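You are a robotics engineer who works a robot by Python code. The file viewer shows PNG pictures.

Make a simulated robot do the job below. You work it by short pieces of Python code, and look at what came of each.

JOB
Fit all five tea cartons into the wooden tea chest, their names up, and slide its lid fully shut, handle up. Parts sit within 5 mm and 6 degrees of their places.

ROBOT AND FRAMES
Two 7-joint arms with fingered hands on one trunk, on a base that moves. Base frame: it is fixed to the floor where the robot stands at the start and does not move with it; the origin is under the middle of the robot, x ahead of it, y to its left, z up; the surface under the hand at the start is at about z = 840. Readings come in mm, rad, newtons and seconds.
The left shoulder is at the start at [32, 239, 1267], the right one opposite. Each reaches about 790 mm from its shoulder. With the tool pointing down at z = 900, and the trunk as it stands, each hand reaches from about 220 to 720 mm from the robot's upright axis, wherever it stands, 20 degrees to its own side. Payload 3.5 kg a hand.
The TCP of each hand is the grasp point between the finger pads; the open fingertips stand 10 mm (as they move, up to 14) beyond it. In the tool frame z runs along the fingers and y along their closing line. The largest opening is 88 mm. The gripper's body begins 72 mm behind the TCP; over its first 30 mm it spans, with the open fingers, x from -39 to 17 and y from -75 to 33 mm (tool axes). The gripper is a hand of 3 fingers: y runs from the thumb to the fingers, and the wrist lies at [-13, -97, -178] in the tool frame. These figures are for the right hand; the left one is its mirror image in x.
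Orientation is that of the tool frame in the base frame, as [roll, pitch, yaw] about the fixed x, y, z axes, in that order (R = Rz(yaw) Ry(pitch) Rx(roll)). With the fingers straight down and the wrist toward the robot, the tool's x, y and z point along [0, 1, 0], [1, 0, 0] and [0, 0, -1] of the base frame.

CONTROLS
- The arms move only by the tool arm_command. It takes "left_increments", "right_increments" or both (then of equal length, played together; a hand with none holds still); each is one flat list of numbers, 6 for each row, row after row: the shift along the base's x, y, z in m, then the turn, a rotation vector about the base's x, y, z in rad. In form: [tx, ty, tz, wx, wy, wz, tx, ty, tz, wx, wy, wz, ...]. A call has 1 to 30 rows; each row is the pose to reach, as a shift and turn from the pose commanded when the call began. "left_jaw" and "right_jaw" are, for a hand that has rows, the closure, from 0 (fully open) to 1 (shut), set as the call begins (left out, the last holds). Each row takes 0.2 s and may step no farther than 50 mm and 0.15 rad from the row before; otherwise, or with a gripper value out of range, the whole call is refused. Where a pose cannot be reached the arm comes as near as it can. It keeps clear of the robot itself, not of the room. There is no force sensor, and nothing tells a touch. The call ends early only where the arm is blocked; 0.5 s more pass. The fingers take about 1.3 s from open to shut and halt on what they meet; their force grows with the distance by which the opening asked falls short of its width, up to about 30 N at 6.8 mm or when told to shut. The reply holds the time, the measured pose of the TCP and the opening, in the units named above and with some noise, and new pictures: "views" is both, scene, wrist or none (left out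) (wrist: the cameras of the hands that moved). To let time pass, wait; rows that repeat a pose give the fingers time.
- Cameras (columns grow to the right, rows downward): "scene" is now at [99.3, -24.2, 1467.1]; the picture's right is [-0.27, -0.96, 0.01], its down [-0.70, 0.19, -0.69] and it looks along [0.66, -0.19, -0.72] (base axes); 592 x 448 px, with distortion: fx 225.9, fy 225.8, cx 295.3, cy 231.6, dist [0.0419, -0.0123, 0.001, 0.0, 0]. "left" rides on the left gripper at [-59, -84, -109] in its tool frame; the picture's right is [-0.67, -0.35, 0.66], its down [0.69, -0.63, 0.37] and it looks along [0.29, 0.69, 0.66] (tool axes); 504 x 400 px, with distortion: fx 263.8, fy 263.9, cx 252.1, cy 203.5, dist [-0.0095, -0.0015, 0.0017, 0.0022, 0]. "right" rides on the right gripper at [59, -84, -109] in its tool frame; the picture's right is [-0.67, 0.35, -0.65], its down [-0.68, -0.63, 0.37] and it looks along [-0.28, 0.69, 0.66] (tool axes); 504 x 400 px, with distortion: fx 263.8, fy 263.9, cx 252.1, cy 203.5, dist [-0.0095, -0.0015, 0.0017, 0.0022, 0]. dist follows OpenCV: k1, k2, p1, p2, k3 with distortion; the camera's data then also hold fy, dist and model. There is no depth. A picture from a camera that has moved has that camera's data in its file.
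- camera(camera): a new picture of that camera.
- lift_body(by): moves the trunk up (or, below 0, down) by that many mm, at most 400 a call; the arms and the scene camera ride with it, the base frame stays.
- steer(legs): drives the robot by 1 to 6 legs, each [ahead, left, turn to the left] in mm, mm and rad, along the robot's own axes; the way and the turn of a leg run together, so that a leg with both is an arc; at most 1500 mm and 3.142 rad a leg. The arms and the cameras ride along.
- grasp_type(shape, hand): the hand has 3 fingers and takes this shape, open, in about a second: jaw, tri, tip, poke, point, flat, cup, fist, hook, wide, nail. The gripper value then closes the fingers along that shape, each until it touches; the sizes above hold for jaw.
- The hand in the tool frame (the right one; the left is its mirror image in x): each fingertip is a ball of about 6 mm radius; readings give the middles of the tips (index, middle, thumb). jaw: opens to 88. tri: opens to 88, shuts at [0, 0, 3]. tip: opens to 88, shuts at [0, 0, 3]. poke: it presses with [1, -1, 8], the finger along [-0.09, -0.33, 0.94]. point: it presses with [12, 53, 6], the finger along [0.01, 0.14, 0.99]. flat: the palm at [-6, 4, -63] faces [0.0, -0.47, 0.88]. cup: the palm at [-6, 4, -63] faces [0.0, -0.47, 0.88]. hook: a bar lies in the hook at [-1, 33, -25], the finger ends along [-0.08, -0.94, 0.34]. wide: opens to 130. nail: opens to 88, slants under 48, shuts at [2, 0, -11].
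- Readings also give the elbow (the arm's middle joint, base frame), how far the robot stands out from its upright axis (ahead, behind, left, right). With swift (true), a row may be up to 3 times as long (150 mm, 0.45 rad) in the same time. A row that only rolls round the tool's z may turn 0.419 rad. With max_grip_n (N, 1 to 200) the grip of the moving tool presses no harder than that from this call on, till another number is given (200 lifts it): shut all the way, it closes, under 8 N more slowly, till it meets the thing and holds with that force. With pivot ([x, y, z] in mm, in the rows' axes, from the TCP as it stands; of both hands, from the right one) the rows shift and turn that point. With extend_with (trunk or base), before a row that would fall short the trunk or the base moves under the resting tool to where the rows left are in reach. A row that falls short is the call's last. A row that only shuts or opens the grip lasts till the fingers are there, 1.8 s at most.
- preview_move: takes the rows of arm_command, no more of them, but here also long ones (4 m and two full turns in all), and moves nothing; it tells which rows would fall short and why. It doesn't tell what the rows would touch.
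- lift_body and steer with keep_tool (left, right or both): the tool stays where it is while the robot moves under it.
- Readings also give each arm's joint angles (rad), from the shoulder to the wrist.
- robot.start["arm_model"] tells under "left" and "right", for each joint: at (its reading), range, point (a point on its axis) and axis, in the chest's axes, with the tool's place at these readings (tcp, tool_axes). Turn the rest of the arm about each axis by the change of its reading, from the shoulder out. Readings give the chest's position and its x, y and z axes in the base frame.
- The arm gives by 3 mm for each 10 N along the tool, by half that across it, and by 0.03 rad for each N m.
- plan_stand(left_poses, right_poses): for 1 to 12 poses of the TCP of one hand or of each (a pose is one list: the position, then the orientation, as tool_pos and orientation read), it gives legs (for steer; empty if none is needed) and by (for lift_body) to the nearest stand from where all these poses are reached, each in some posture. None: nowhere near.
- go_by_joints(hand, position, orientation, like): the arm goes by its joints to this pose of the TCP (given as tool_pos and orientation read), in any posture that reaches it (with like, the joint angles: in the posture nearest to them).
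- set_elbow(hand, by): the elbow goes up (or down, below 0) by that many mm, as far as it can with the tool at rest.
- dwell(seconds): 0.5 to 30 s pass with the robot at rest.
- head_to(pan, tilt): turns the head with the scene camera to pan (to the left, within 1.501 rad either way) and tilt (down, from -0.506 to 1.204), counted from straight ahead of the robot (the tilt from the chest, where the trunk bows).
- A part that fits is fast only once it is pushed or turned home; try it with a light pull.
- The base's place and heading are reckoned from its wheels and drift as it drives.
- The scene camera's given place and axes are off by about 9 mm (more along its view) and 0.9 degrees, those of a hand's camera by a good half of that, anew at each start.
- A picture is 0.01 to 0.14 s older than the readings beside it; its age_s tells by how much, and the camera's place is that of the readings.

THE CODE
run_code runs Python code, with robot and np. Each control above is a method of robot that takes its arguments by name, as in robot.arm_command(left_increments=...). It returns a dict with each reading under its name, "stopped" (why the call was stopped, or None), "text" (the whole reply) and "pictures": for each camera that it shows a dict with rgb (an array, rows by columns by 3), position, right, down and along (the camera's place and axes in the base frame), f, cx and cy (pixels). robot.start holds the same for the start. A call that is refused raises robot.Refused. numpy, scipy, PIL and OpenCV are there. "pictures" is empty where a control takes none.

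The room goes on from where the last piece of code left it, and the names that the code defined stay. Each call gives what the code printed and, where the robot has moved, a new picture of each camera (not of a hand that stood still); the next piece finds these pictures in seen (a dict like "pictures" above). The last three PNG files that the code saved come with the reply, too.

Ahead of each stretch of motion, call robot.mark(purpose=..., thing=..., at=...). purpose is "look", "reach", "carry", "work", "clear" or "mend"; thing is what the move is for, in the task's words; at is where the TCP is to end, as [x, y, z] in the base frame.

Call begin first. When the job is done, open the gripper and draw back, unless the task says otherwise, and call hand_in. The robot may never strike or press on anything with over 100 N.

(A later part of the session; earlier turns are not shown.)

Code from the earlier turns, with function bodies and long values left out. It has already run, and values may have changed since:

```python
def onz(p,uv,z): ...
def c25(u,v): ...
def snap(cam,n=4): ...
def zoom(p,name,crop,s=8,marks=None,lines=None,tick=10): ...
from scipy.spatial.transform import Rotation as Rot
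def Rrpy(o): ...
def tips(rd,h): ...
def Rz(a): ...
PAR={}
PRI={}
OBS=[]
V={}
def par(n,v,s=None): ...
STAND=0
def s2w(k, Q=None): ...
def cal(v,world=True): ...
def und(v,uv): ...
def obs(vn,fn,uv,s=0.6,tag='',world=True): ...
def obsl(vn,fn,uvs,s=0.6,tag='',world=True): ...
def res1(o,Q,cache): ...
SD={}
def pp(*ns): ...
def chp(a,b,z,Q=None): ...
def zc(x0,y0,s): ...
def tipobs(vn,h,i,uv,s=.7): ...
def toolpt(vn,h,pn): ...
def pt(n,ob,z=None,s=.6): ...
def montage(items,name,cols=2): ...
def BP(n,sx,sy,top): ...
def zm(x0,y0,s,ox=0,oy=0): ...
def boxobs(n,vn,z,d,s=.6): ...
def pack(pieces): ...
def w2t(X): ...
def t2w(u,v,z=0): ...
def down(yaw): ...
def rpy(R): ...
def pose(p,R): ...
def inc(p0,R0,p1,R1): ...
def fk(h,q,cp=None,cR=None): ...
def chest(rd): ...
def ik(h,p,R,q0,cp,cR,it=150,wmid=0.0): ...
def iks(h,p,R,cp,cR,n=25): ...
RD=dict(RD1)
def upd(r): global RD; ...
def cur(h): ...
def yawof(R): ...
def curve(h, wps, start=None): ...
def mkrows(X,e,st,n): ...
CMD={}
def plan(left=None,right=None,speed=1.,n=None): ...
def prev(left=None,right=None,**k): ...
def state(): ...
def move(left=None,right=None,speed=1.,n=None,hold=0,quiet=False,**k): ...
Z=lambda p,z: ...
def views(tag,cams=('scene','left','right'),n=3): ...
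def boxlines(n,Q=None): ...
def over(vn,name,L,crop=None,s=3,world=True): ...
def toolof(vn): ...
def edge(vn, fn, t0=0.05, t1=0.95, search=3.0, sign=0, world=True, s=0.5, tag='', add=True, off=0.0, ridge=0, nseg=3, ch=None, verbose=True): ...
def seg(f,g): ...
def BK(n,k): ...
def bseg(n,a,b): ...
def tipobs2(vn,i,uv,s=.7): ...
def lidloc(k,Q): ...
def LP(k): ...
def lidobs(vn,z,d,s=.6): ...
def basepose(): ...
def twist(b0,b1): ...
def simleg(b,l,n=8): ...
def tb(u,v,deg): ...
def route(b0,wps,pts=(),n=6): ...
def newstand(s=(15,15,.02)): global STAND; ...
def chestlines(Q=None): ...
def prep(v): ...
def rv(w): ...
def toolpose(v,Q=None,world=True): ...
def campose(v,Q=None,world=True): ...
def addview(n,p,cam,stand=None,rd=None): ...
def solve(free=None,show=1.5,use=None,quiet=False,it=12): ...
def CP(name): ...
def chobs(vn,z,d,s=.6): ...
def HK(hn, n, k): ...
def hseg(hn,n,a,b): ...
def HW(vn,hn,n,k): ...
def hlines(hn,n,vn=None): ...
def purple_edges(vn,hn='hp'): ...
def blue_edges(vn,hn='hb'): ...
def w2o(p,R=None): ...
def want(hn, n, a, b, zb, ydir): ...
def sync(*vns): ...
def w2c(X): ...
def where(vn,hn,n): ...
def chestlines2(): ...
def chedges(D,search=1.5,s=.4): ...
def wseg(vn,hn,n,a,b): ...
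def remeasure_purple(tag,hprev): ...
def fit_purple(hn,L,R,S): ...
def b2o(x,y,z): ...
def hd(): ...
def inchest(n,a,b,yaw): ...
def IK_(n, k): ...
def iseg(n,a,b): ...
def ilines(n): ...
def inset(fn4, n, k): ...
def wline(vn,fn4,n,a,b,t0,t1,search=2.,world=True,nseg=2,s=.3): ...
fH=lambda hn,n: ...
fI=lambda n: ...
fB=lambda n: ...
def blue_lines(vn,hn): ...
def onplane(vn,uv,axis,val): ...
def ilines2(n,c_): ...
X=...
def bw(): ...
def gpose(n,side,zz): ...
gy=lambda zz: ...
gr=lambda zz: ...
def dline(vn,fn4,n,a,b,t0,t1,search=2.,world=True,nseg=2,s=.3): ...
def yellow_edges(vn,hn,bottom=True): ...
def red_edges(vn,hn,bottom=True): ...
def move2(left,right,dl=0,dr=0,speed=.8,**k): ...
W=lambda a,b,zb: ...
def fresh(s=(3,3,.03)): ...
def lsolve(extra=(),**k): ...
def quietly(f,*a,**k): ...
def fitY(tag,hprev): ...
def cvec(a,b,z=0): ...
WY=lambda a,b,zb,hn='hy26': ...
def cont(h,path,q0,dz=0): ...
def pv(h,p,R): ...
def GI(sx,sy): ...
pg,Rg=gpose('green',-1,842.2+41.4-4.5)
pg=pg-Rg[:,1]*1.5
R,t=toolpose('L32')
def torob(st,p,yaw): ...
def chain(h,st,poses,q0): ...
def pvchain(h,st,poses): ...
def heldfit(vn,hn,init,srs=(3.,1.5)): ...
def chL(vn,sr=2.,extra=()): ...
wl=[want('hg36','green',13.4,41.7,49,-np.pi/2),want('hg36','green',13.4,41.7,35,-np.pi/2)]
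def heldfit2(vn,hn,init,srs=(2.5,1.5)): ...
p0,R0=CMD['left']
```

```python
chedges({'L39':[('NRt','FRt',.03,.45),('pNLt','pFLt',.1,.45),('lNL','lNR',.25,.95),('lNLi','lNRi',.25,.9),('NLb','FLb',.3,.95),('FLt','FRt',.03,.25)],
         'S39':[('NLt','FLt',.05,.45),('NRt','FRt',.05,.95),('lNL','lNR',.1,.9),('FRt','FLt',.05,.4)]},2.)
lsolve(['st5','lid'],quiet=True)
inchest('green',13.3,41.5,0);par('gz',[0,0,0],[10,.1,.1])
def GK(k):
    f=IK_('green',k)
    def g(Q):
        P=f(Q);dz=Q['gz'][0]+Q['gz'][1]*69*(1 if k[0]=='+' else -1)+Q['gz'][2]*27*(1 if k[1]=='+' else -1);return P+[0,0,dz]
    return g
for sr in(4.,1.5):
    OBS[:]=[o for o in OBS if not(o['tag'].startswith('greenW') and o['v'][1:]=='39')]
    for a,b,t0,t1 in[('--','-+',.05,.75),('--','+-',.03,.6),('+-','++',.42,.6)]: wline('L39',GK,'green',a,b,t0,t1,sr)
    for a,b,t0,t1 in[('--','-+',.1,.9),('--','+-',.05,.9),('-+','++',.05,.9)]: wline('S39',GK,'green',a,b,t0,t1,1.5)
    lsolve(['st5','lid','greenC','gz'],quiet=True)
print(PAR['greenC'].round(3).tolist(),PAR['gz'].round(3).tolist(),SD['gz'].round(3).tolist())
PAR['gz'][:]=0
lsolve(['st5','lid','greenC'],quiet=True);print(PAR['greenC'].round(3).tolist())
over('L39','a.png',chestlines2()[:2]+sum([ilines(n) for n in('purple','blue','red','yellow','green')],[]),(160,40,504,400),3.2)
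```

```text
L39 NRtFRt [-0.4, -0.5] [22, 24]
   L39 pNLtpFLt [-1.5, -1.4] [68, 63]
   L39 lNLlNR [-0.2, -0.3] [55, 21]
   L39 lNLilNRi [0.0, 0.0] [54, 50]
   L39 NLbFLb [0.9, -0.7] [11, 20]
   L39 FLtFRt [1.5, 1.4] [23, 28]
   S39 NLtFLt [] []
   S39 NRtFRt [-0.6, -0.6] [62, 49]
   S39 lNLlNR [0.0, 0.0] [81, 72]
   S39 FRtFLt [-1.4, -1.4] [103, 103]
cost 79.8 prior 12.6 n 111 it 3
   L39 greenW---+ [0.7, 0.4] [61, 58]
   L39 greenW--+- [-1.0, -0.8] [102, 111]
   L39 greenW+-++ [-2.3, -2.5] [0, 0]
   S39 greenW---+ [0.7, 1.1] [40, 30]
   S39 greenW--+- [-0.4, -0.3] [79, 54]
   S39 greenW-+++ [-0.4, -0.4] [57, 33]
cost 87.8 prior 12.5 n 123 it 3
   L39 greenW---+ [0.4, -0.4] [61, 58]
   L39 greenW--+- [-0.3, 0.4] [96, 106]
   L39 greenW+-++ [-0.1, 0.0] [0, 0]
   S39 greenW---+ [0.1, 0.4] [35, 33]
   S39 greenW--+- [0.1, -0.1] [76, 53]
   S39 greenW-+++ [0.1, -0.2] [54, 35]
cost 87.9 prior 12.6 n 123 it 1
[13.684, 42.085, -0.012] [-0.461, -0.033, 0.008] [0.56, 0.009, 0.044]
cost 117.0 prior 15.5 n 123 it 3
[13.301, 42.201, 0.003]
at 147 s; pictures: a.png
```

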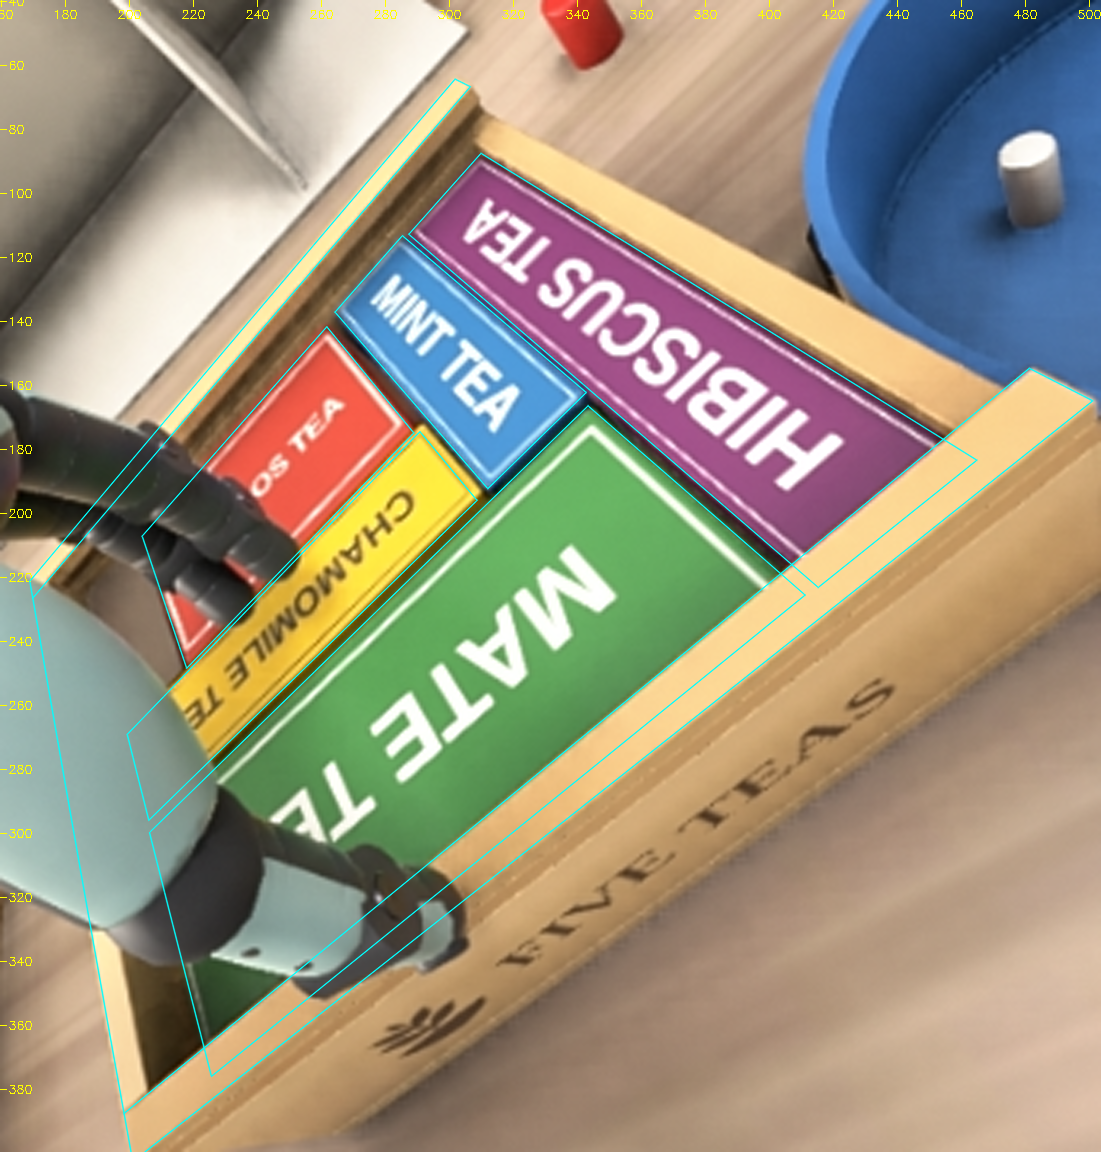

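```python
OBS[:]=[o for o in OBS if not o['tag'].startswith('greenW') or o['world']=='tool']
lsolve(['st5','lid'],quiet=True)
zoom(V['S39'],'a.png',(185,248,265,368),9)
zoom(V['R30'],'b.png',(95,155,270,400),4.5)
zoom(V['L36'],'c.png',(410,25,504,215),5.5)
```

```text
cost 79.8 prior 12.5 n 111 it 2
at 147 s; pictures: a.png, b.png, c.png
```

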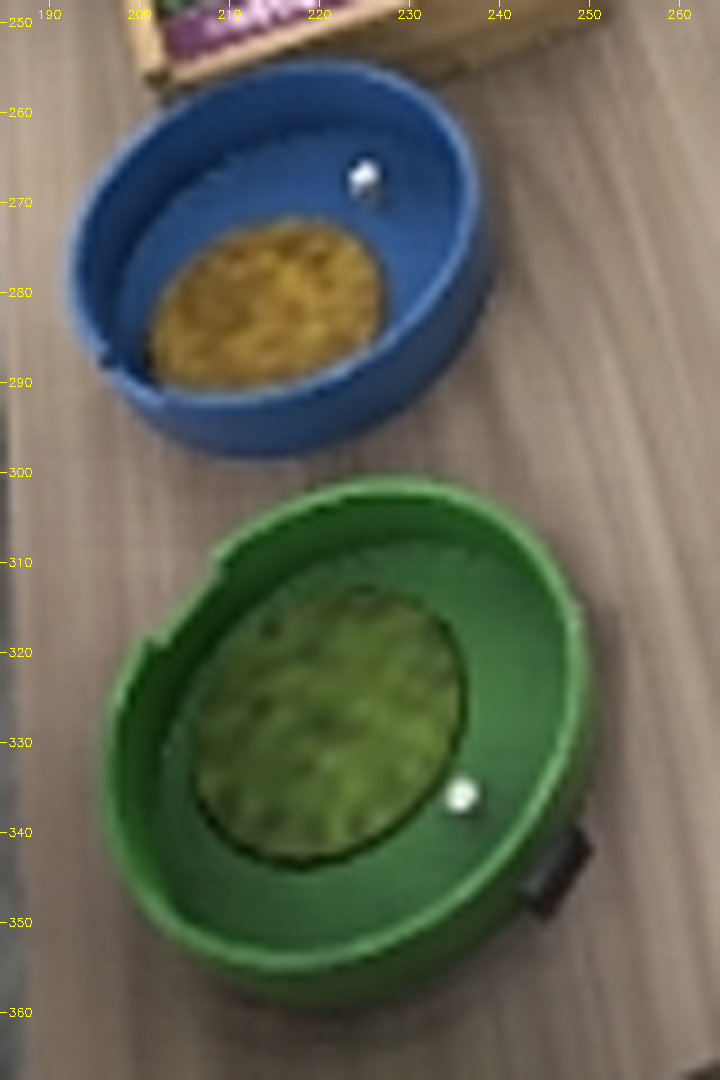

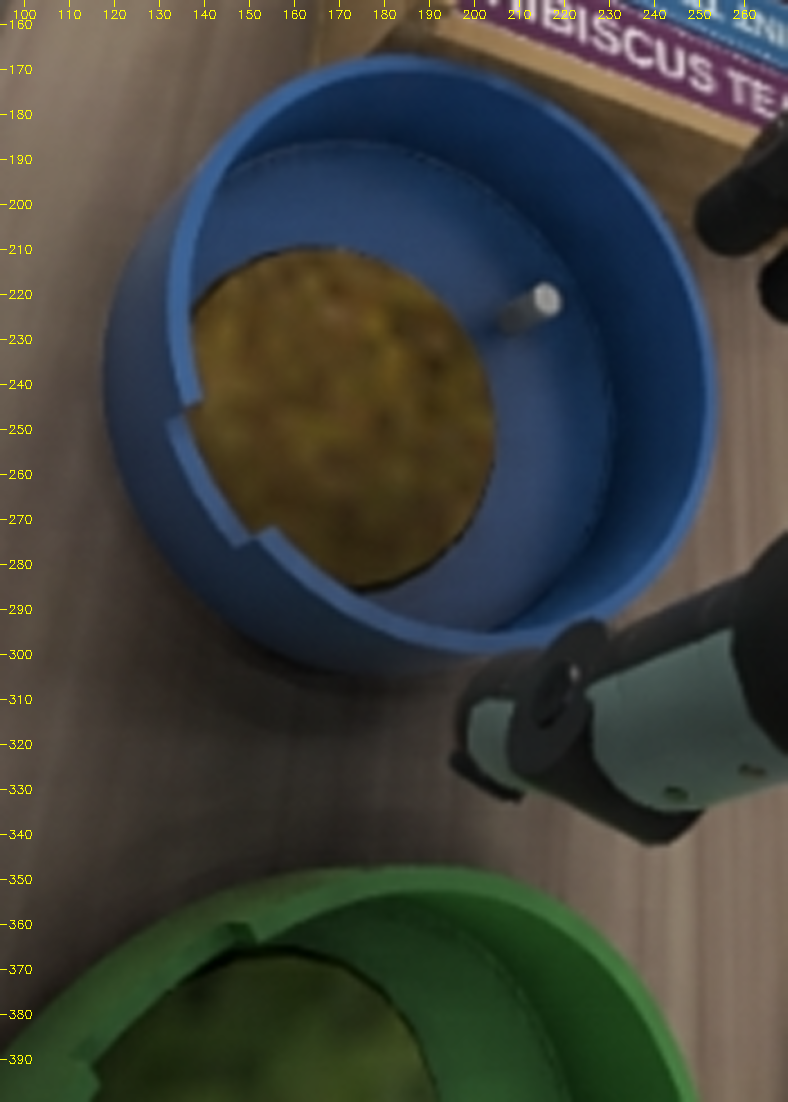

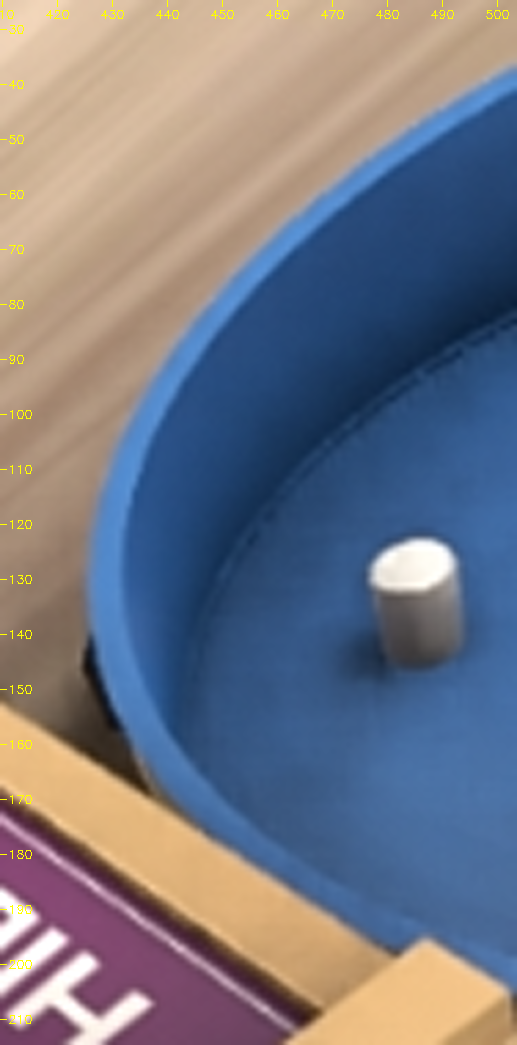

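```python
from scipy.optimize import least_squares
def circfit(D,x0):
    P=[(cal(vn),[z(*q) for q in qs]) for vn,z,qs in D]
    def f(x):
        out=[]
        for p,qs in P:
            for q in qs: X=onz(p,q,x[2]);out.append((np.hypot(*(X[:2]-x[:2]))-x[3])*200/np.linalg.norm(X-p['position']))
        return np.array(out)
    s=least_squares(f,x0);C=np.linalg.inv(s.jac.T@s.jac)*(s.fun**2).mean()
    print('chest frame',w2c([s.x[:3]]).round(1),'r %.1f'%s.x[3],'sd',np.sqrt(np.diag(C)).round(1),'rms %.2f'%s.fun.std());return s.x
zS=zm(185,248,9);zR=zm(95,155,4.5);zL=zm(410,25,5.5)
bb=circfit([('S39',zS,[(320,59),(440,96),(481,190),(66,265),(130,143),(210,82),(240,407),(400,347)]),
 ('R30',zR,[(400,54),(560,100),(680,235),(718,400),(690,540),(500,652),(370,627),(168,290),(215,152),(290,82)]),
 ('L36',zL,[(500,71),(350,167),(200,312),(115,450),(86,570),(100,690),(160,795)])],np.r_[t2w(270,90)[:2],885,65])
gb=circfit([('S39',zS,[(390,477),(520,518),(584,640),(555,810),(430,935),(290,969),(150,910),(101,770),(270,512)]),
 ('R30',zR,[(430,866),(540,890),(640,980),(690,1085),(330,886)])],np.r_[t2w(110,80)[:2],885,65])
```

```text
chest frame [[-158.2   52.8   44.9]] r 65.5 sd [0.2 0.2 0.3 0.1] rms 0.38
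chest frame [[-323.2   67.6   43. ]] r 65.3 sd [0.4 0.5 0.8 0.3] rms 0.37
at 147 s; pictures: none, as the robot has not moved
```

```python
TILT=np.radians(6)
def lidgrip(dz=0):
    L,W,t,hw,hh,hl=PAR['lidd'];y=PAR['lid'][2]
    c_=Rz(y)@np.array([-L/2+hw/2,0,0])+np.r_[PAR['lid'][:2],PAR['zt'][0]+12.3+dz]
    R=down(y)@rv([-TILT,0,0]);return w2o(c_-R@np.array([1.,-.7,3.]),R)
sync('L39');p0,R0=CMD['left']
pg,Rg=lidgrip(40)
wl=[(p0+w2o(t2w(-8,0,35))-w2o(t2w(0,0,0)),R0),(w2o(t2w(225,235,965)),yawof(R0)-.25),(pg,Rg)]
X,e,_=curve('left',wl,CMD['left']);A,t=s2w(STAND);print([w2t(A@x[:3]+t).round().tolist() for x in X[::40]])
prev(left=wl,speed=.85)
robot.mark(purpose='reach',thing='lid of the tea chest',at=[float(x) for x in lidgrip()[0]])
move(left=wl,speed=.85,left_jaw=1-32/88)
views('40')
def lidlines():
    g=lambda k:LP(k)(PAR)
    return [np.array([g(k) for k in l]) for l in(('FLt','FRt','NRt','NLt','FLt'),('FRb','NRb','NLb'),('hFLt','hFRt','hNRt','hNLt','hFLt'),('hFRt','hFRb'),('hNRt','hNRb'))]
over('L40','a.png',lidlines(),s=2.4)
```

```text
Traceback (most recent call last):
  File "code90", line 7, in <module>
    pg,Rg=lidgrip(40)
          ~~~~~~~^^^^
  File "code90", line 5, in lidgrip
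    R=down(y)@rv([-TILT,0,0]);return w2o(c_-R@np.array([1.,-.7,3.]),R)
              ~~^^^^^^^^^^^^^
  File "code23", line 13, in rv
    th=np.sqrt(w@w);K=np.array([[0,-w[2],w[1]],[w[2],0,-w[0]],[-w[1],w[0],0]])
               ~^~
TypeError: unsupported operand type(s) for @: 'list' and 'list'
at 147 s; pictures: none, as the robot has not moved
```

```python
def lidgrip(dz=0):
    L,W,t,hw,hh,hl=PAR['lidd'];y=PAR['lid'][2]
    c_=Rz(y)@np.array([-L/2+hw/2,0,0])+np.r_[PAR['lid'][:2],PAR['zt'][0]+12.3+dz]
    R=down(y)@rv(np.array([-TILT,0,0]));return w2o(c_-R@np.array([1.,-.7,3.]),R)
sync('L39');p0,R0=CMD['left']
pg,Rg=lidgrip(35);assert Rg[2,1]>0.09
wl=[(p0+w2o(t2w(-8,0,35))-w2o(t2w(0,0,0)),R0),(w2o(t2w(225,235,965)),yawof(R0)-.25),(pg,Rg)]
X,e,_=curve('left',wl,CMD['left']);A,t=s2w(STAND);print([w2t(A@x[:3]+t).round().tolist() for x in X[::40]])
prev(left=wl,speed=.85)
robot.mark(purpose='reach',thing='lid of the tea chest',at=[float(x) for x in lidgrip()[0]])
move(left=wl,speed=.85,left_jaw=1-32/88)
views('40')
def lidlines():
    g=lambda k:LP(k)(PAR)
    return [np.array([g(k) for k in l]) for l in(('FLt','FRt','NRt','NLt','FLt'),('FRb','NRb','NLb'),('hFLt','hFRt','hNRt','hNLt','hFLt'),('hFRt','hFRb'),('hNRt','hNRb'))]
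over('L40','a.png',lidlines(),s=2.4)
```

```text
[[445.0, 93.0, 915.0], [428.0, 96.0, 952.0], [387.0, 118.0, 959.0], [329.0, 153.0, 962.0], [271.0, 194.0, 964.0], [228.0, 232.0, 965.0], [202.0, 270.0, 962.0], [183.0, 318.0, 952.0], [171.0, 374.0, 936.0], [166.0, 435.0, 915.0]]
17 rows; every row is in reach
left fingertips at the last pose, as now bent (base frame): [[277.0, -323.0, 890.0], [289.0, -331.0, 890.0], [326.0, -267.0, 884.0]]
left err [-1.7 -0.4 -0.5] [-0.001  0.001  0.003]
["left joints allow a turn about the tool's z of: [0.873, -2.269]"]
left [ 302.  -297.5  891.8] yaw -2.213 tilt [-0.106  0.    -0.   ] w 31.0 q [0.84, 0.503, -0.874, 1.262, 1.534, -0.953, -0.278] el [432.8, 69.7, 1098.1]
right [  10.1 -274.3  984.9] yaw 0.000 tilt [-0.005  0.008 -0.   ] w 62.1 q [0.419, 1.108, -0.527, 2.131, 1.67, -1.237, 0.07] el [-359.5, -193.4, 1145.0]
t 151.6 base [18.4, 151.9, -1.094] chest [9.8, 167.5, 1265.7] [0.4571, -0.8886, -0.0379] trunk [-341.0, 114.0] out [568.0, 261.0, 407.0, 571.0]
at 152 s; pictures: scene, left, a.png
```

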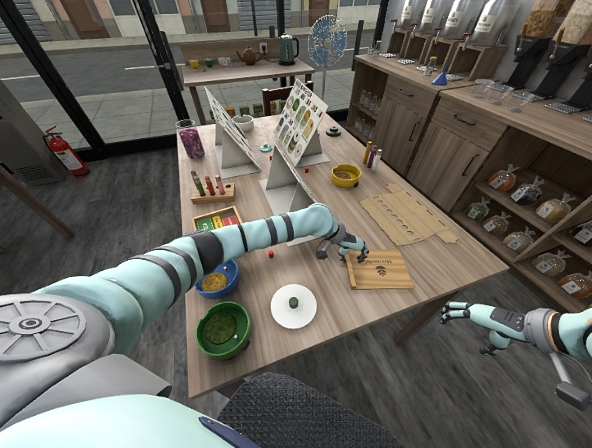

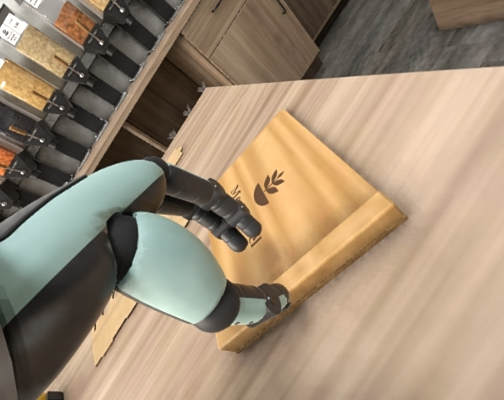

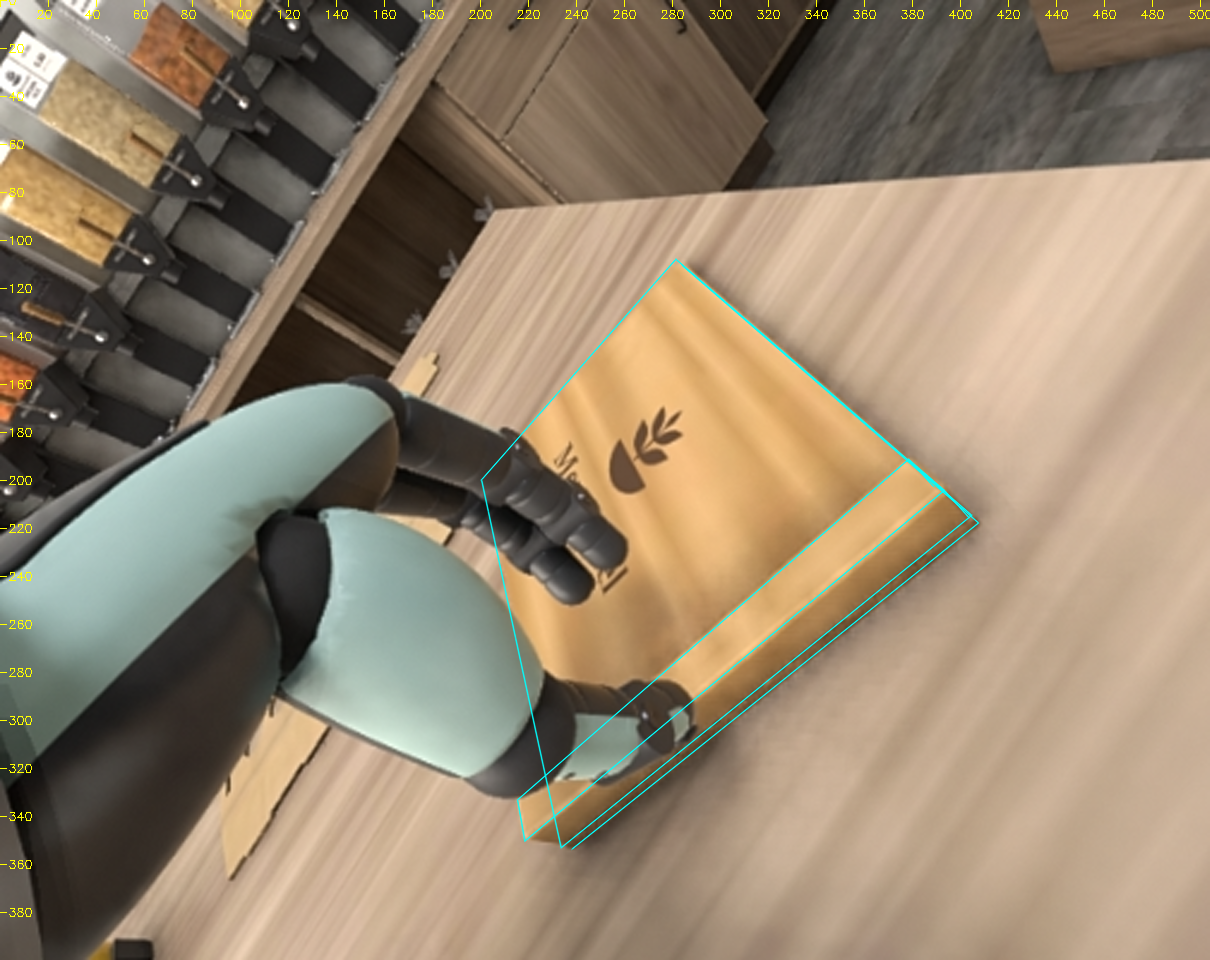

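```python
montage([('L40',(355,170,425,240),9),('L40',(200,310,270,370),9),('L40',(255,95,315,145),10),('L40',(245,160,300,215),10)],'a.png')
zoom(V['R40'],'b.png',(220,120,330,290),6)
print(PAR['lidd'],PRI['lidd'],SD.get('lidd'))
```

```text
[190.1 146.7   4.4  12.2  14.7 145.1] (array([176., 146.,   4.,  12.,  15., 138.]), array([20., 20.,  2.,  5.,  8., 20.])) [1.  0.8 0.6 0.4 0.6 0.8]
at 152 s; pictures: a.png, b.png
```

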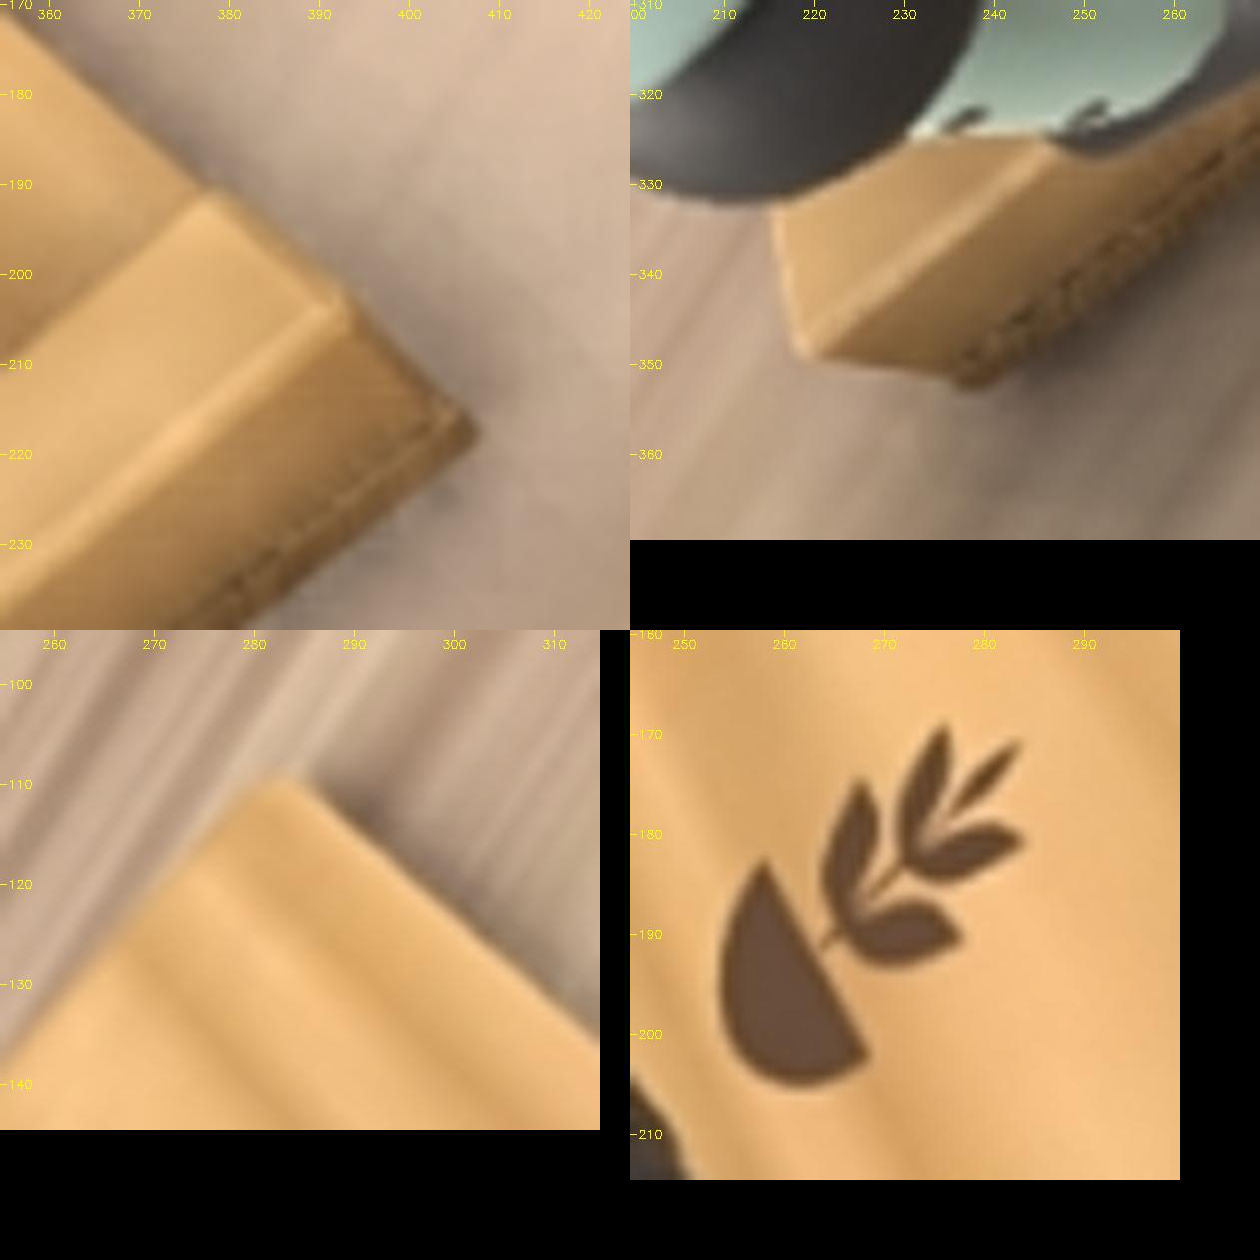

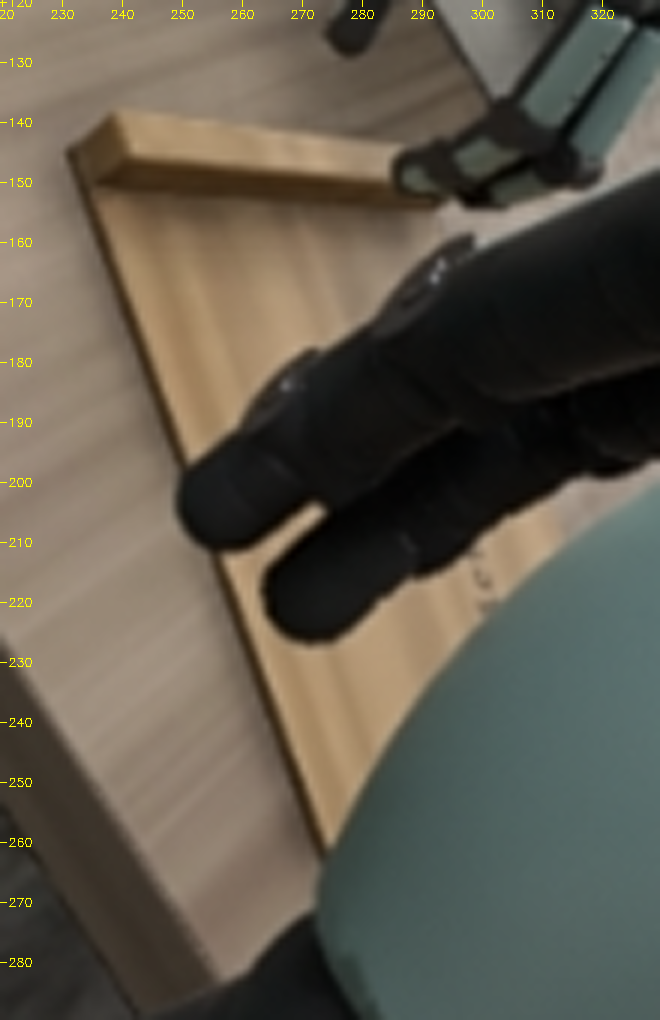

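```python
LS=lambda a,b:seg(LP(a),LP(b))
par('lidd',PAR['lidd'],[1,.8,.5,.4,.6,.8])
def lidE(vn,L,sr=2.):
    for a,b,t0,t1 in L: edge(vn,LS(a,b),t0,t1,sr,tag='lid'+a+b,s=.4,nseg=2)
lidE('L40',[('FRt','FLt',.05,.65),('FRt','NRt',.05,.75),('NRb','NLb',.05,.5),('NRb','NLb',.8,.97),('hFRt','hFLt',.05,.45),('hNLt','hFLt',.1,.8),('hNLt','hNLb',.15,.85),('hNRt','hNRb',.15,.85),('hFRt','hNRt',.15,.85)])
lidE('R40',[('NRb','FRb',.05,.35),('NRb','FRb',.55,.8),('hNRt','hNLt',.05,.65),('hFRb','hFLb',.05,.65)],1.5)
lidE('S40',[('FRt','FLt',.05,.95),('NRb','FRb',.05,.95),('NLt','FLt',.55,.95)],1.5)
lidobs('L40',zm(355,170,9),dict(NRb=(483,433)),.6)
lsolve(['st5','lid','lidd'],show=.9,use=lambda o:True,quiet=True)
for o in OBS:
    if o['tag'].startswith('lid') and o['v'][1:]=='40': print(o['v'],o['tag'],res1(o,PAR,{}).round(1))
print(PAR['lidd'].round(2).tolist(),SD['lidd'].round(2).tolist(),PAR['lid'],PAR['v_L40'].round(3).tolist())
sync('L40');p0,R0=CMD['left'];pg,Rg=lidgrip();print(R0.T@(pg-p0),pg-p0,Rot.from_matrix(R0.T@Rg).as_rotvec().round(3).tolist())
over('L40','a.png',lidlines(),(190,95,420,365),4.5)
```

```text
L40 lidFRtFLt [-0.9, -0.1] [9, 8]
   L40 lidFRtNRt [-0.4, -0.2] [44, 40]
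   L40 lidNRbNLb [-1.1, -0.9] [23, 21]
   L40 lidNRbNLb [1.7, 1.7] [6, 5]
   L40 lidhFRthFLt [0.5, 0.5] [23, 24]
   L40 lidhNLthFLt [-0.3, -0.4] [14, 17]
   L40 lidhNLthNLb [-0.7, -0.8] [32, 35]
   L40 lidhNRthNRb [-1.5, -1.6] [17, 19]
   L40 lidhFRthNRt [1.0, 1.1] [18, 14]
   R40 lidNRbFRb [] []
   R40 lidNRbFRb [-1.4, -1.4] [49, 63]
   R40 lidhNRthNLt [-0.3, 0.0] [12, 26]
   R40 lidhFRbhFLb [0.6, 0.5] [17, 17]
   S40 lidFRtFLt [-0.9, -0.4] [10, 16]
   S40 lidNRbFRb [-0.3, -0.4] [40, 44]
   S40 lidNLtFLt [0.4, 0.5] [7, 6]
cost 124.4 prior 22.1 n 143 it 3
L40 lidFRtFLt [-0.3  0.2]
L40 lidFRtNRt [0.4 0.1]
L40 lidNRbNLb [-0.6 -0.8]
L40 lidNRbNLb [1.1 0.9]
L40 lidhFRthFLt [ 0.2 -0.1]
L40 lidhNLthFLt [ 0.1 -0.1]
L40 lidhNLthNLb [ 0.  -0.1]
L40 lidhNRthNRb [-1.3 -1.4]
L40 lidhFRthNRt [1.3 1.3]
R40 lidNRbFRb [-0.3 -0.3]
R40 lidhNRthNLt [-0.2  0. ]
R40 lidhFRbhFLb [0.3 0.1]
S40 lidFRtFLt [-0.3  0.1]
S40 lidNRbFRb [-0.2 -0.4]
S40 lidNLtFLt [0.2 0.3]
L40 lidNRb [-0.8  0.7]
[189.93, 146.25, 4.16, 12.63, 15.14, 145.37] [0.67, 0.47, 0.35, 0.24, 0.38, 0.43] [ 259.4 -340.5   -2.2] [0.437, -0.332, 0.101, 0.001, 0.002, 0.002]
[ 0.3 -4.5 34.5] [  0.7   0.5 -34.8] [0.002, 0.001, 0.01]
at 152 s; pictures: a.png
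```

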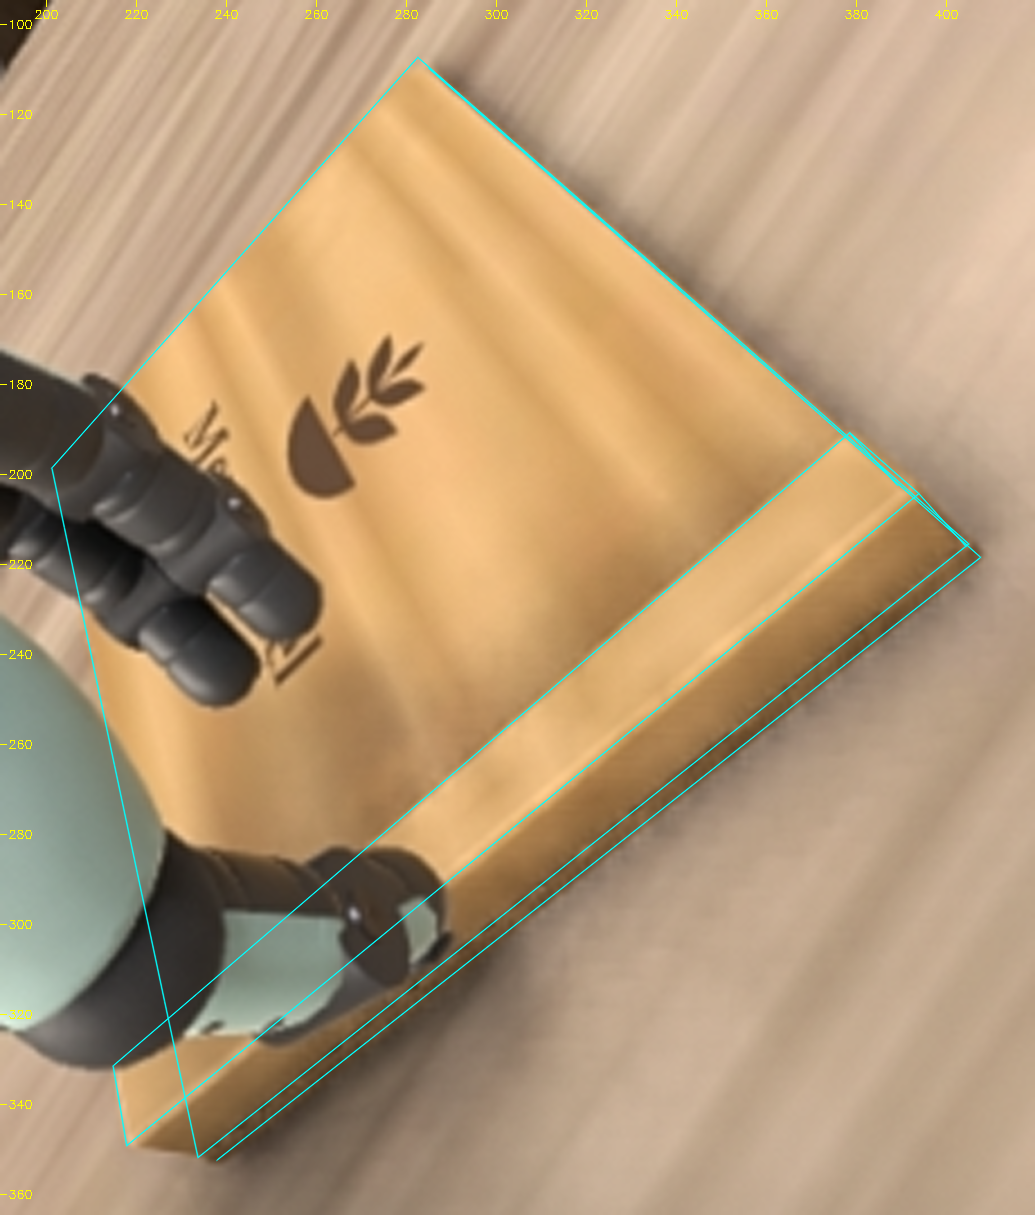

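```python
pg,Rg=lidgrip(.5)
move(left=[(pg,Rg)],n=4)
views('41',('left','right'))
lidE('L41',[('FRt','FLt',.05,.65),('FRt','NRt',.05,.7),('NRb','NLb',.05,.4),('hFRt','hFLt',.05,.35),('hNLt','hNLb',.15,.85),('hNRt','hNRb',.15,.85)],2.5)
lsolve(['st5','lid','lidd'],quiet=True)
R,t=toolpose('L41');tips=np.array(RD['left_fingertips'])@R.T+t
print('tips in lid frame',((tips-np.r_[PAR['lid'][:2],PAR['zt'][0]])@Rz(PAR['lid'][2])).round(1).tolist(),PAR['v_L41'].round(3).tolist())
over('L41','a.png',lidlines(),(150,60,450,380),3.6)
zoom(V['R41'],'b.png',(220,110,330,190),9)
```

```text
left err [ 1.5  1.1 -0.9] [ 0.001  0.002 -0.001]
["left joints allow a turn about the tool's z of: [0.698, -2.094]"]
left [ 305.3 -296.6  856.9] yaw -2.223 tilt [-0.106 -0.002  0.   ] w 31.0 q [0.812, 0.447, -0.866, 1.141, 1.56, -0.908, -0.426] el [419.3, 66.6, 1084.4]
right [  10.1 -274.3  984.9] yaw 0.000 tilt [-0.005  0.008 -0.   ] w 62.1 q [0.419, 1.108, -0.527, 2.131, 1.67, -1.237, 0.07] el [-359.5, -193.4, 1145.0]
t 152.7 base [18.4, 151.9, -1.094] chest [9.8, 167.5, 1265.7] [0.4571, -0.8886, -0.0379] trunk [-341.0, 114.0] out [569.0, 261.0, 394.0, 571.0]
   L41 lidFRtFLt [-1.1, -0.4] [10, 9]
   L41 lidFRtNRt [-1.2, -1.6] [41, 38]
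   L41 lidNRbNLb [-2.2, -2.1] [23, 23]
   L41 lidhFRthFLt [-1.5, -1.3] [23, 25]
   L41 lidhNLthNLb [-1.3, -1.3] [21, 47]
   L41 lidhNRthNRb [-1.2, -1.3] [11, 11]
cost 130.2 prior 26.7 n 155 it 3
tips in lid frame [[-67.5, -4.0, 13.9], [-66.7, 9.9, 14.0], [-111.9, 0.8, 10.2]] [0.275, -0.42, 0.996, 0.0, 0.0, 0.002]
at 153 s; pictures: scene, left, a.png, b.png
```

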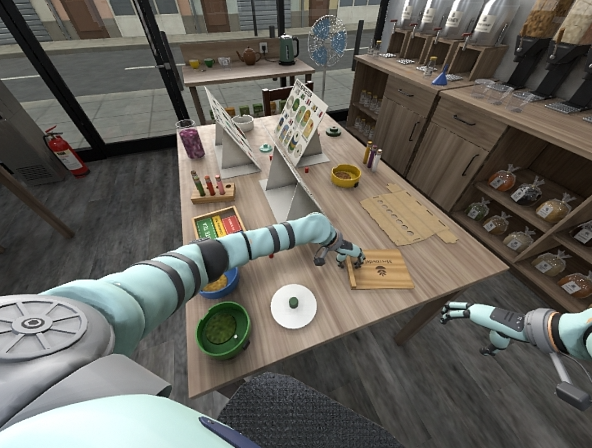

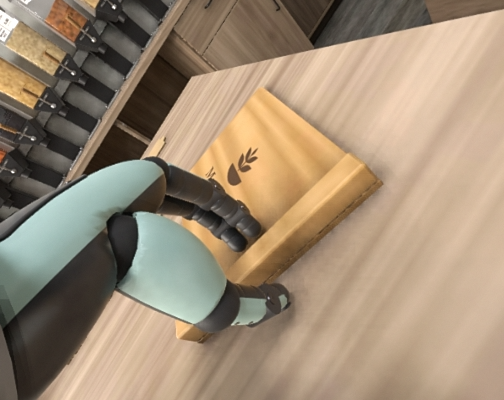

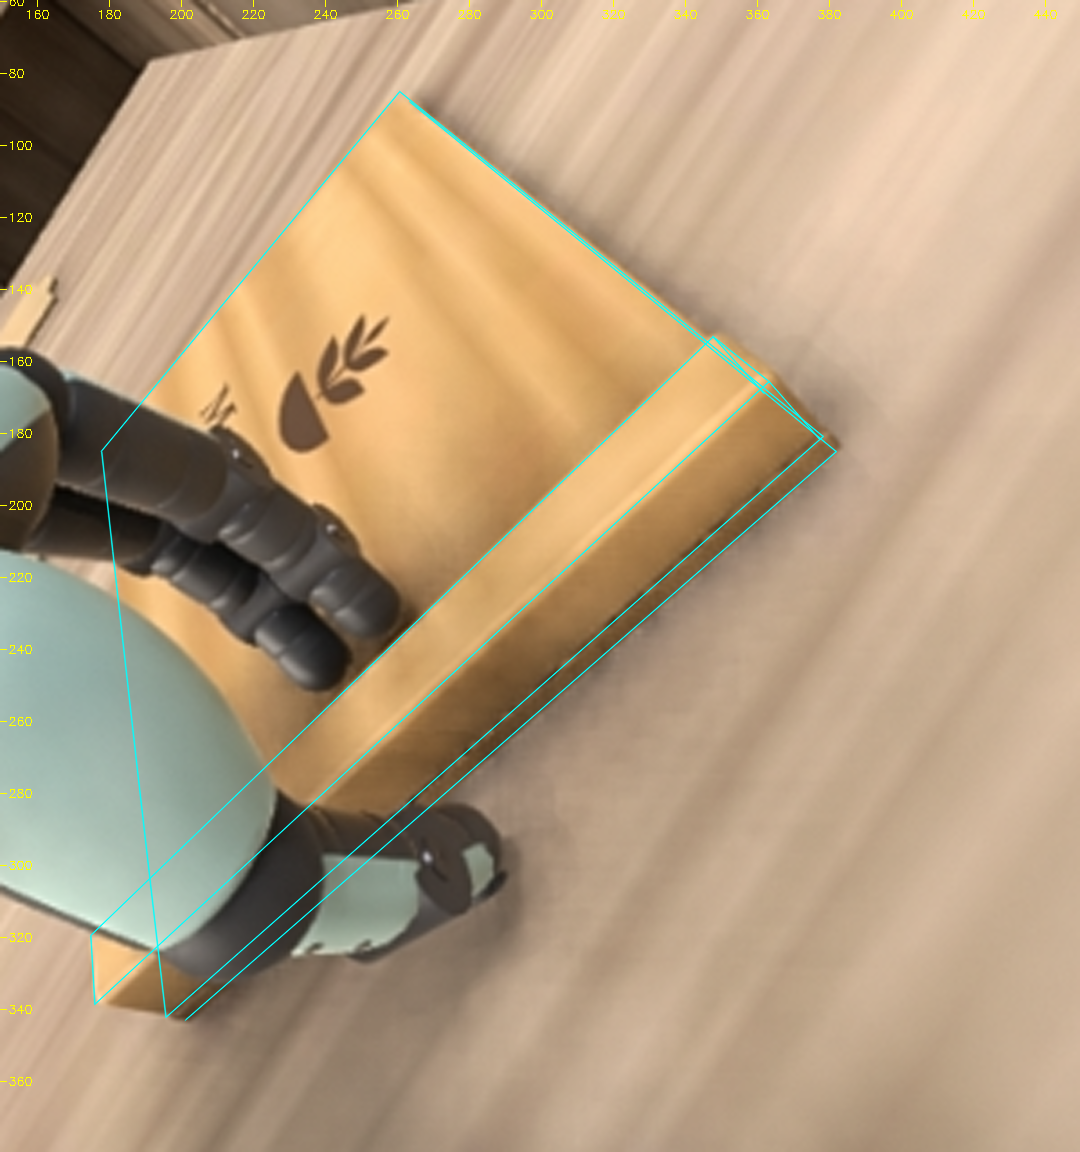

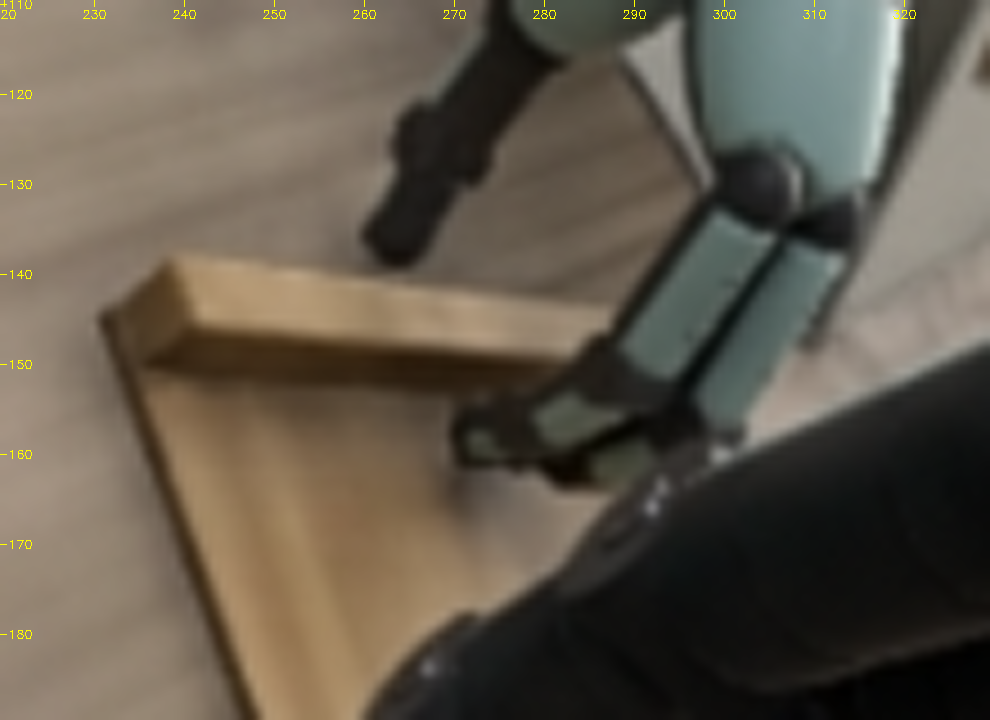

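```python
sync('L41');p0,R0=CMD['left']
move(left=[(p0,R0)],n=2,hold=1,left_jaw=1.,max_grip_n=30);print(RD['left_fingertips'])
views('42',('left',))
robot.mark(purpose='carry',thing='lid of the tea chest',at=[float(x) for x in w2o(chp(-270,10,66))])
move(left=[(p0+[0,0,45],R0)],n=4);print(RD['left_fingertips'])
views('43',('left','right','scene'))
montage([('L42',(150,60,450,380),2.2),('L43',(150,60,450,380),2.2)],'a.png')
zoom(V['R43'],'b.png',(220,80,360,290),5)
```

```text
left err [-0.2 -0.3 -0.3] [-0.     0.    -0.002]
["left joints allow a turn about the tool's z of: [0.698, -2.094]"]
left [ 305.4 -297.6  857.5] yaw -2.223 tilt [-0.106 -0.002  0.   ] w 6.6 q [0.812, 0.447, -0.867, 1.143, 1.555, -0.908, -0.422] el [419.3, 66.6, 1084.4]
right [  10.2 -274.4  984.9] yaw 0.000 tilt [-0.005  0.008 -0.   ] w 62.1 q [0.419, 1.108, -0.527, 2.131, 1.67, -1.237, 0.07] el [-359.5, -193.4, 1145.0]
t 154.3 base [18.4, 151.9, -1.094] chest [9.9, 167.4, 1265.7] [0.4571, -0.8886, -0.038] trunk [-341.0, 114.0] out [562.0, 261.0, 394.0, 571.0]
[[-6.4, 7.5, 3.8], [4.3, 10.2, 3.0], [-0.2, -10.4, 2.1]]
left err [-1.7 -0.3 -0.9] [-0.001 -0.002 -0.002]
["left joints allow a turn about the tool's z of: [0.873, -2.443]"]
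left [ 303.9 -297.6  901.9] yaw -2.223 tilt [-0.105  0.    -0.   ] w 4.6 q [0.852, 0.517, -0.869, 1.281, 1.55, -0.979, -0.265] el [435.9, 70.2, 1098.1]
right [  10.2 -274.4  984.8] yaw 0.000 tilt [-0.005  0.008 -0.   ] w 62.1 q [0.419, 1.108, -0.527, 2.131, 1.67, -1.237, 0.07] el [-359.5, -193.4, 1145.0]
t 155.6 base [18.4, 151.9, -1.094] chest [9.9, 167.3, 1265.7] [0.4571, -0.8886, -0.0381] trunk [-341.0, 114.0] out [563.0, 261.0, 410.0, 571.0]
[[-4.5, 10.2, 3.7], [7.6, 6.7, 3.2], [-6.7, -10.3, 2.1]]
at 156 s; pictures: scene, left, a.png, b.png
```

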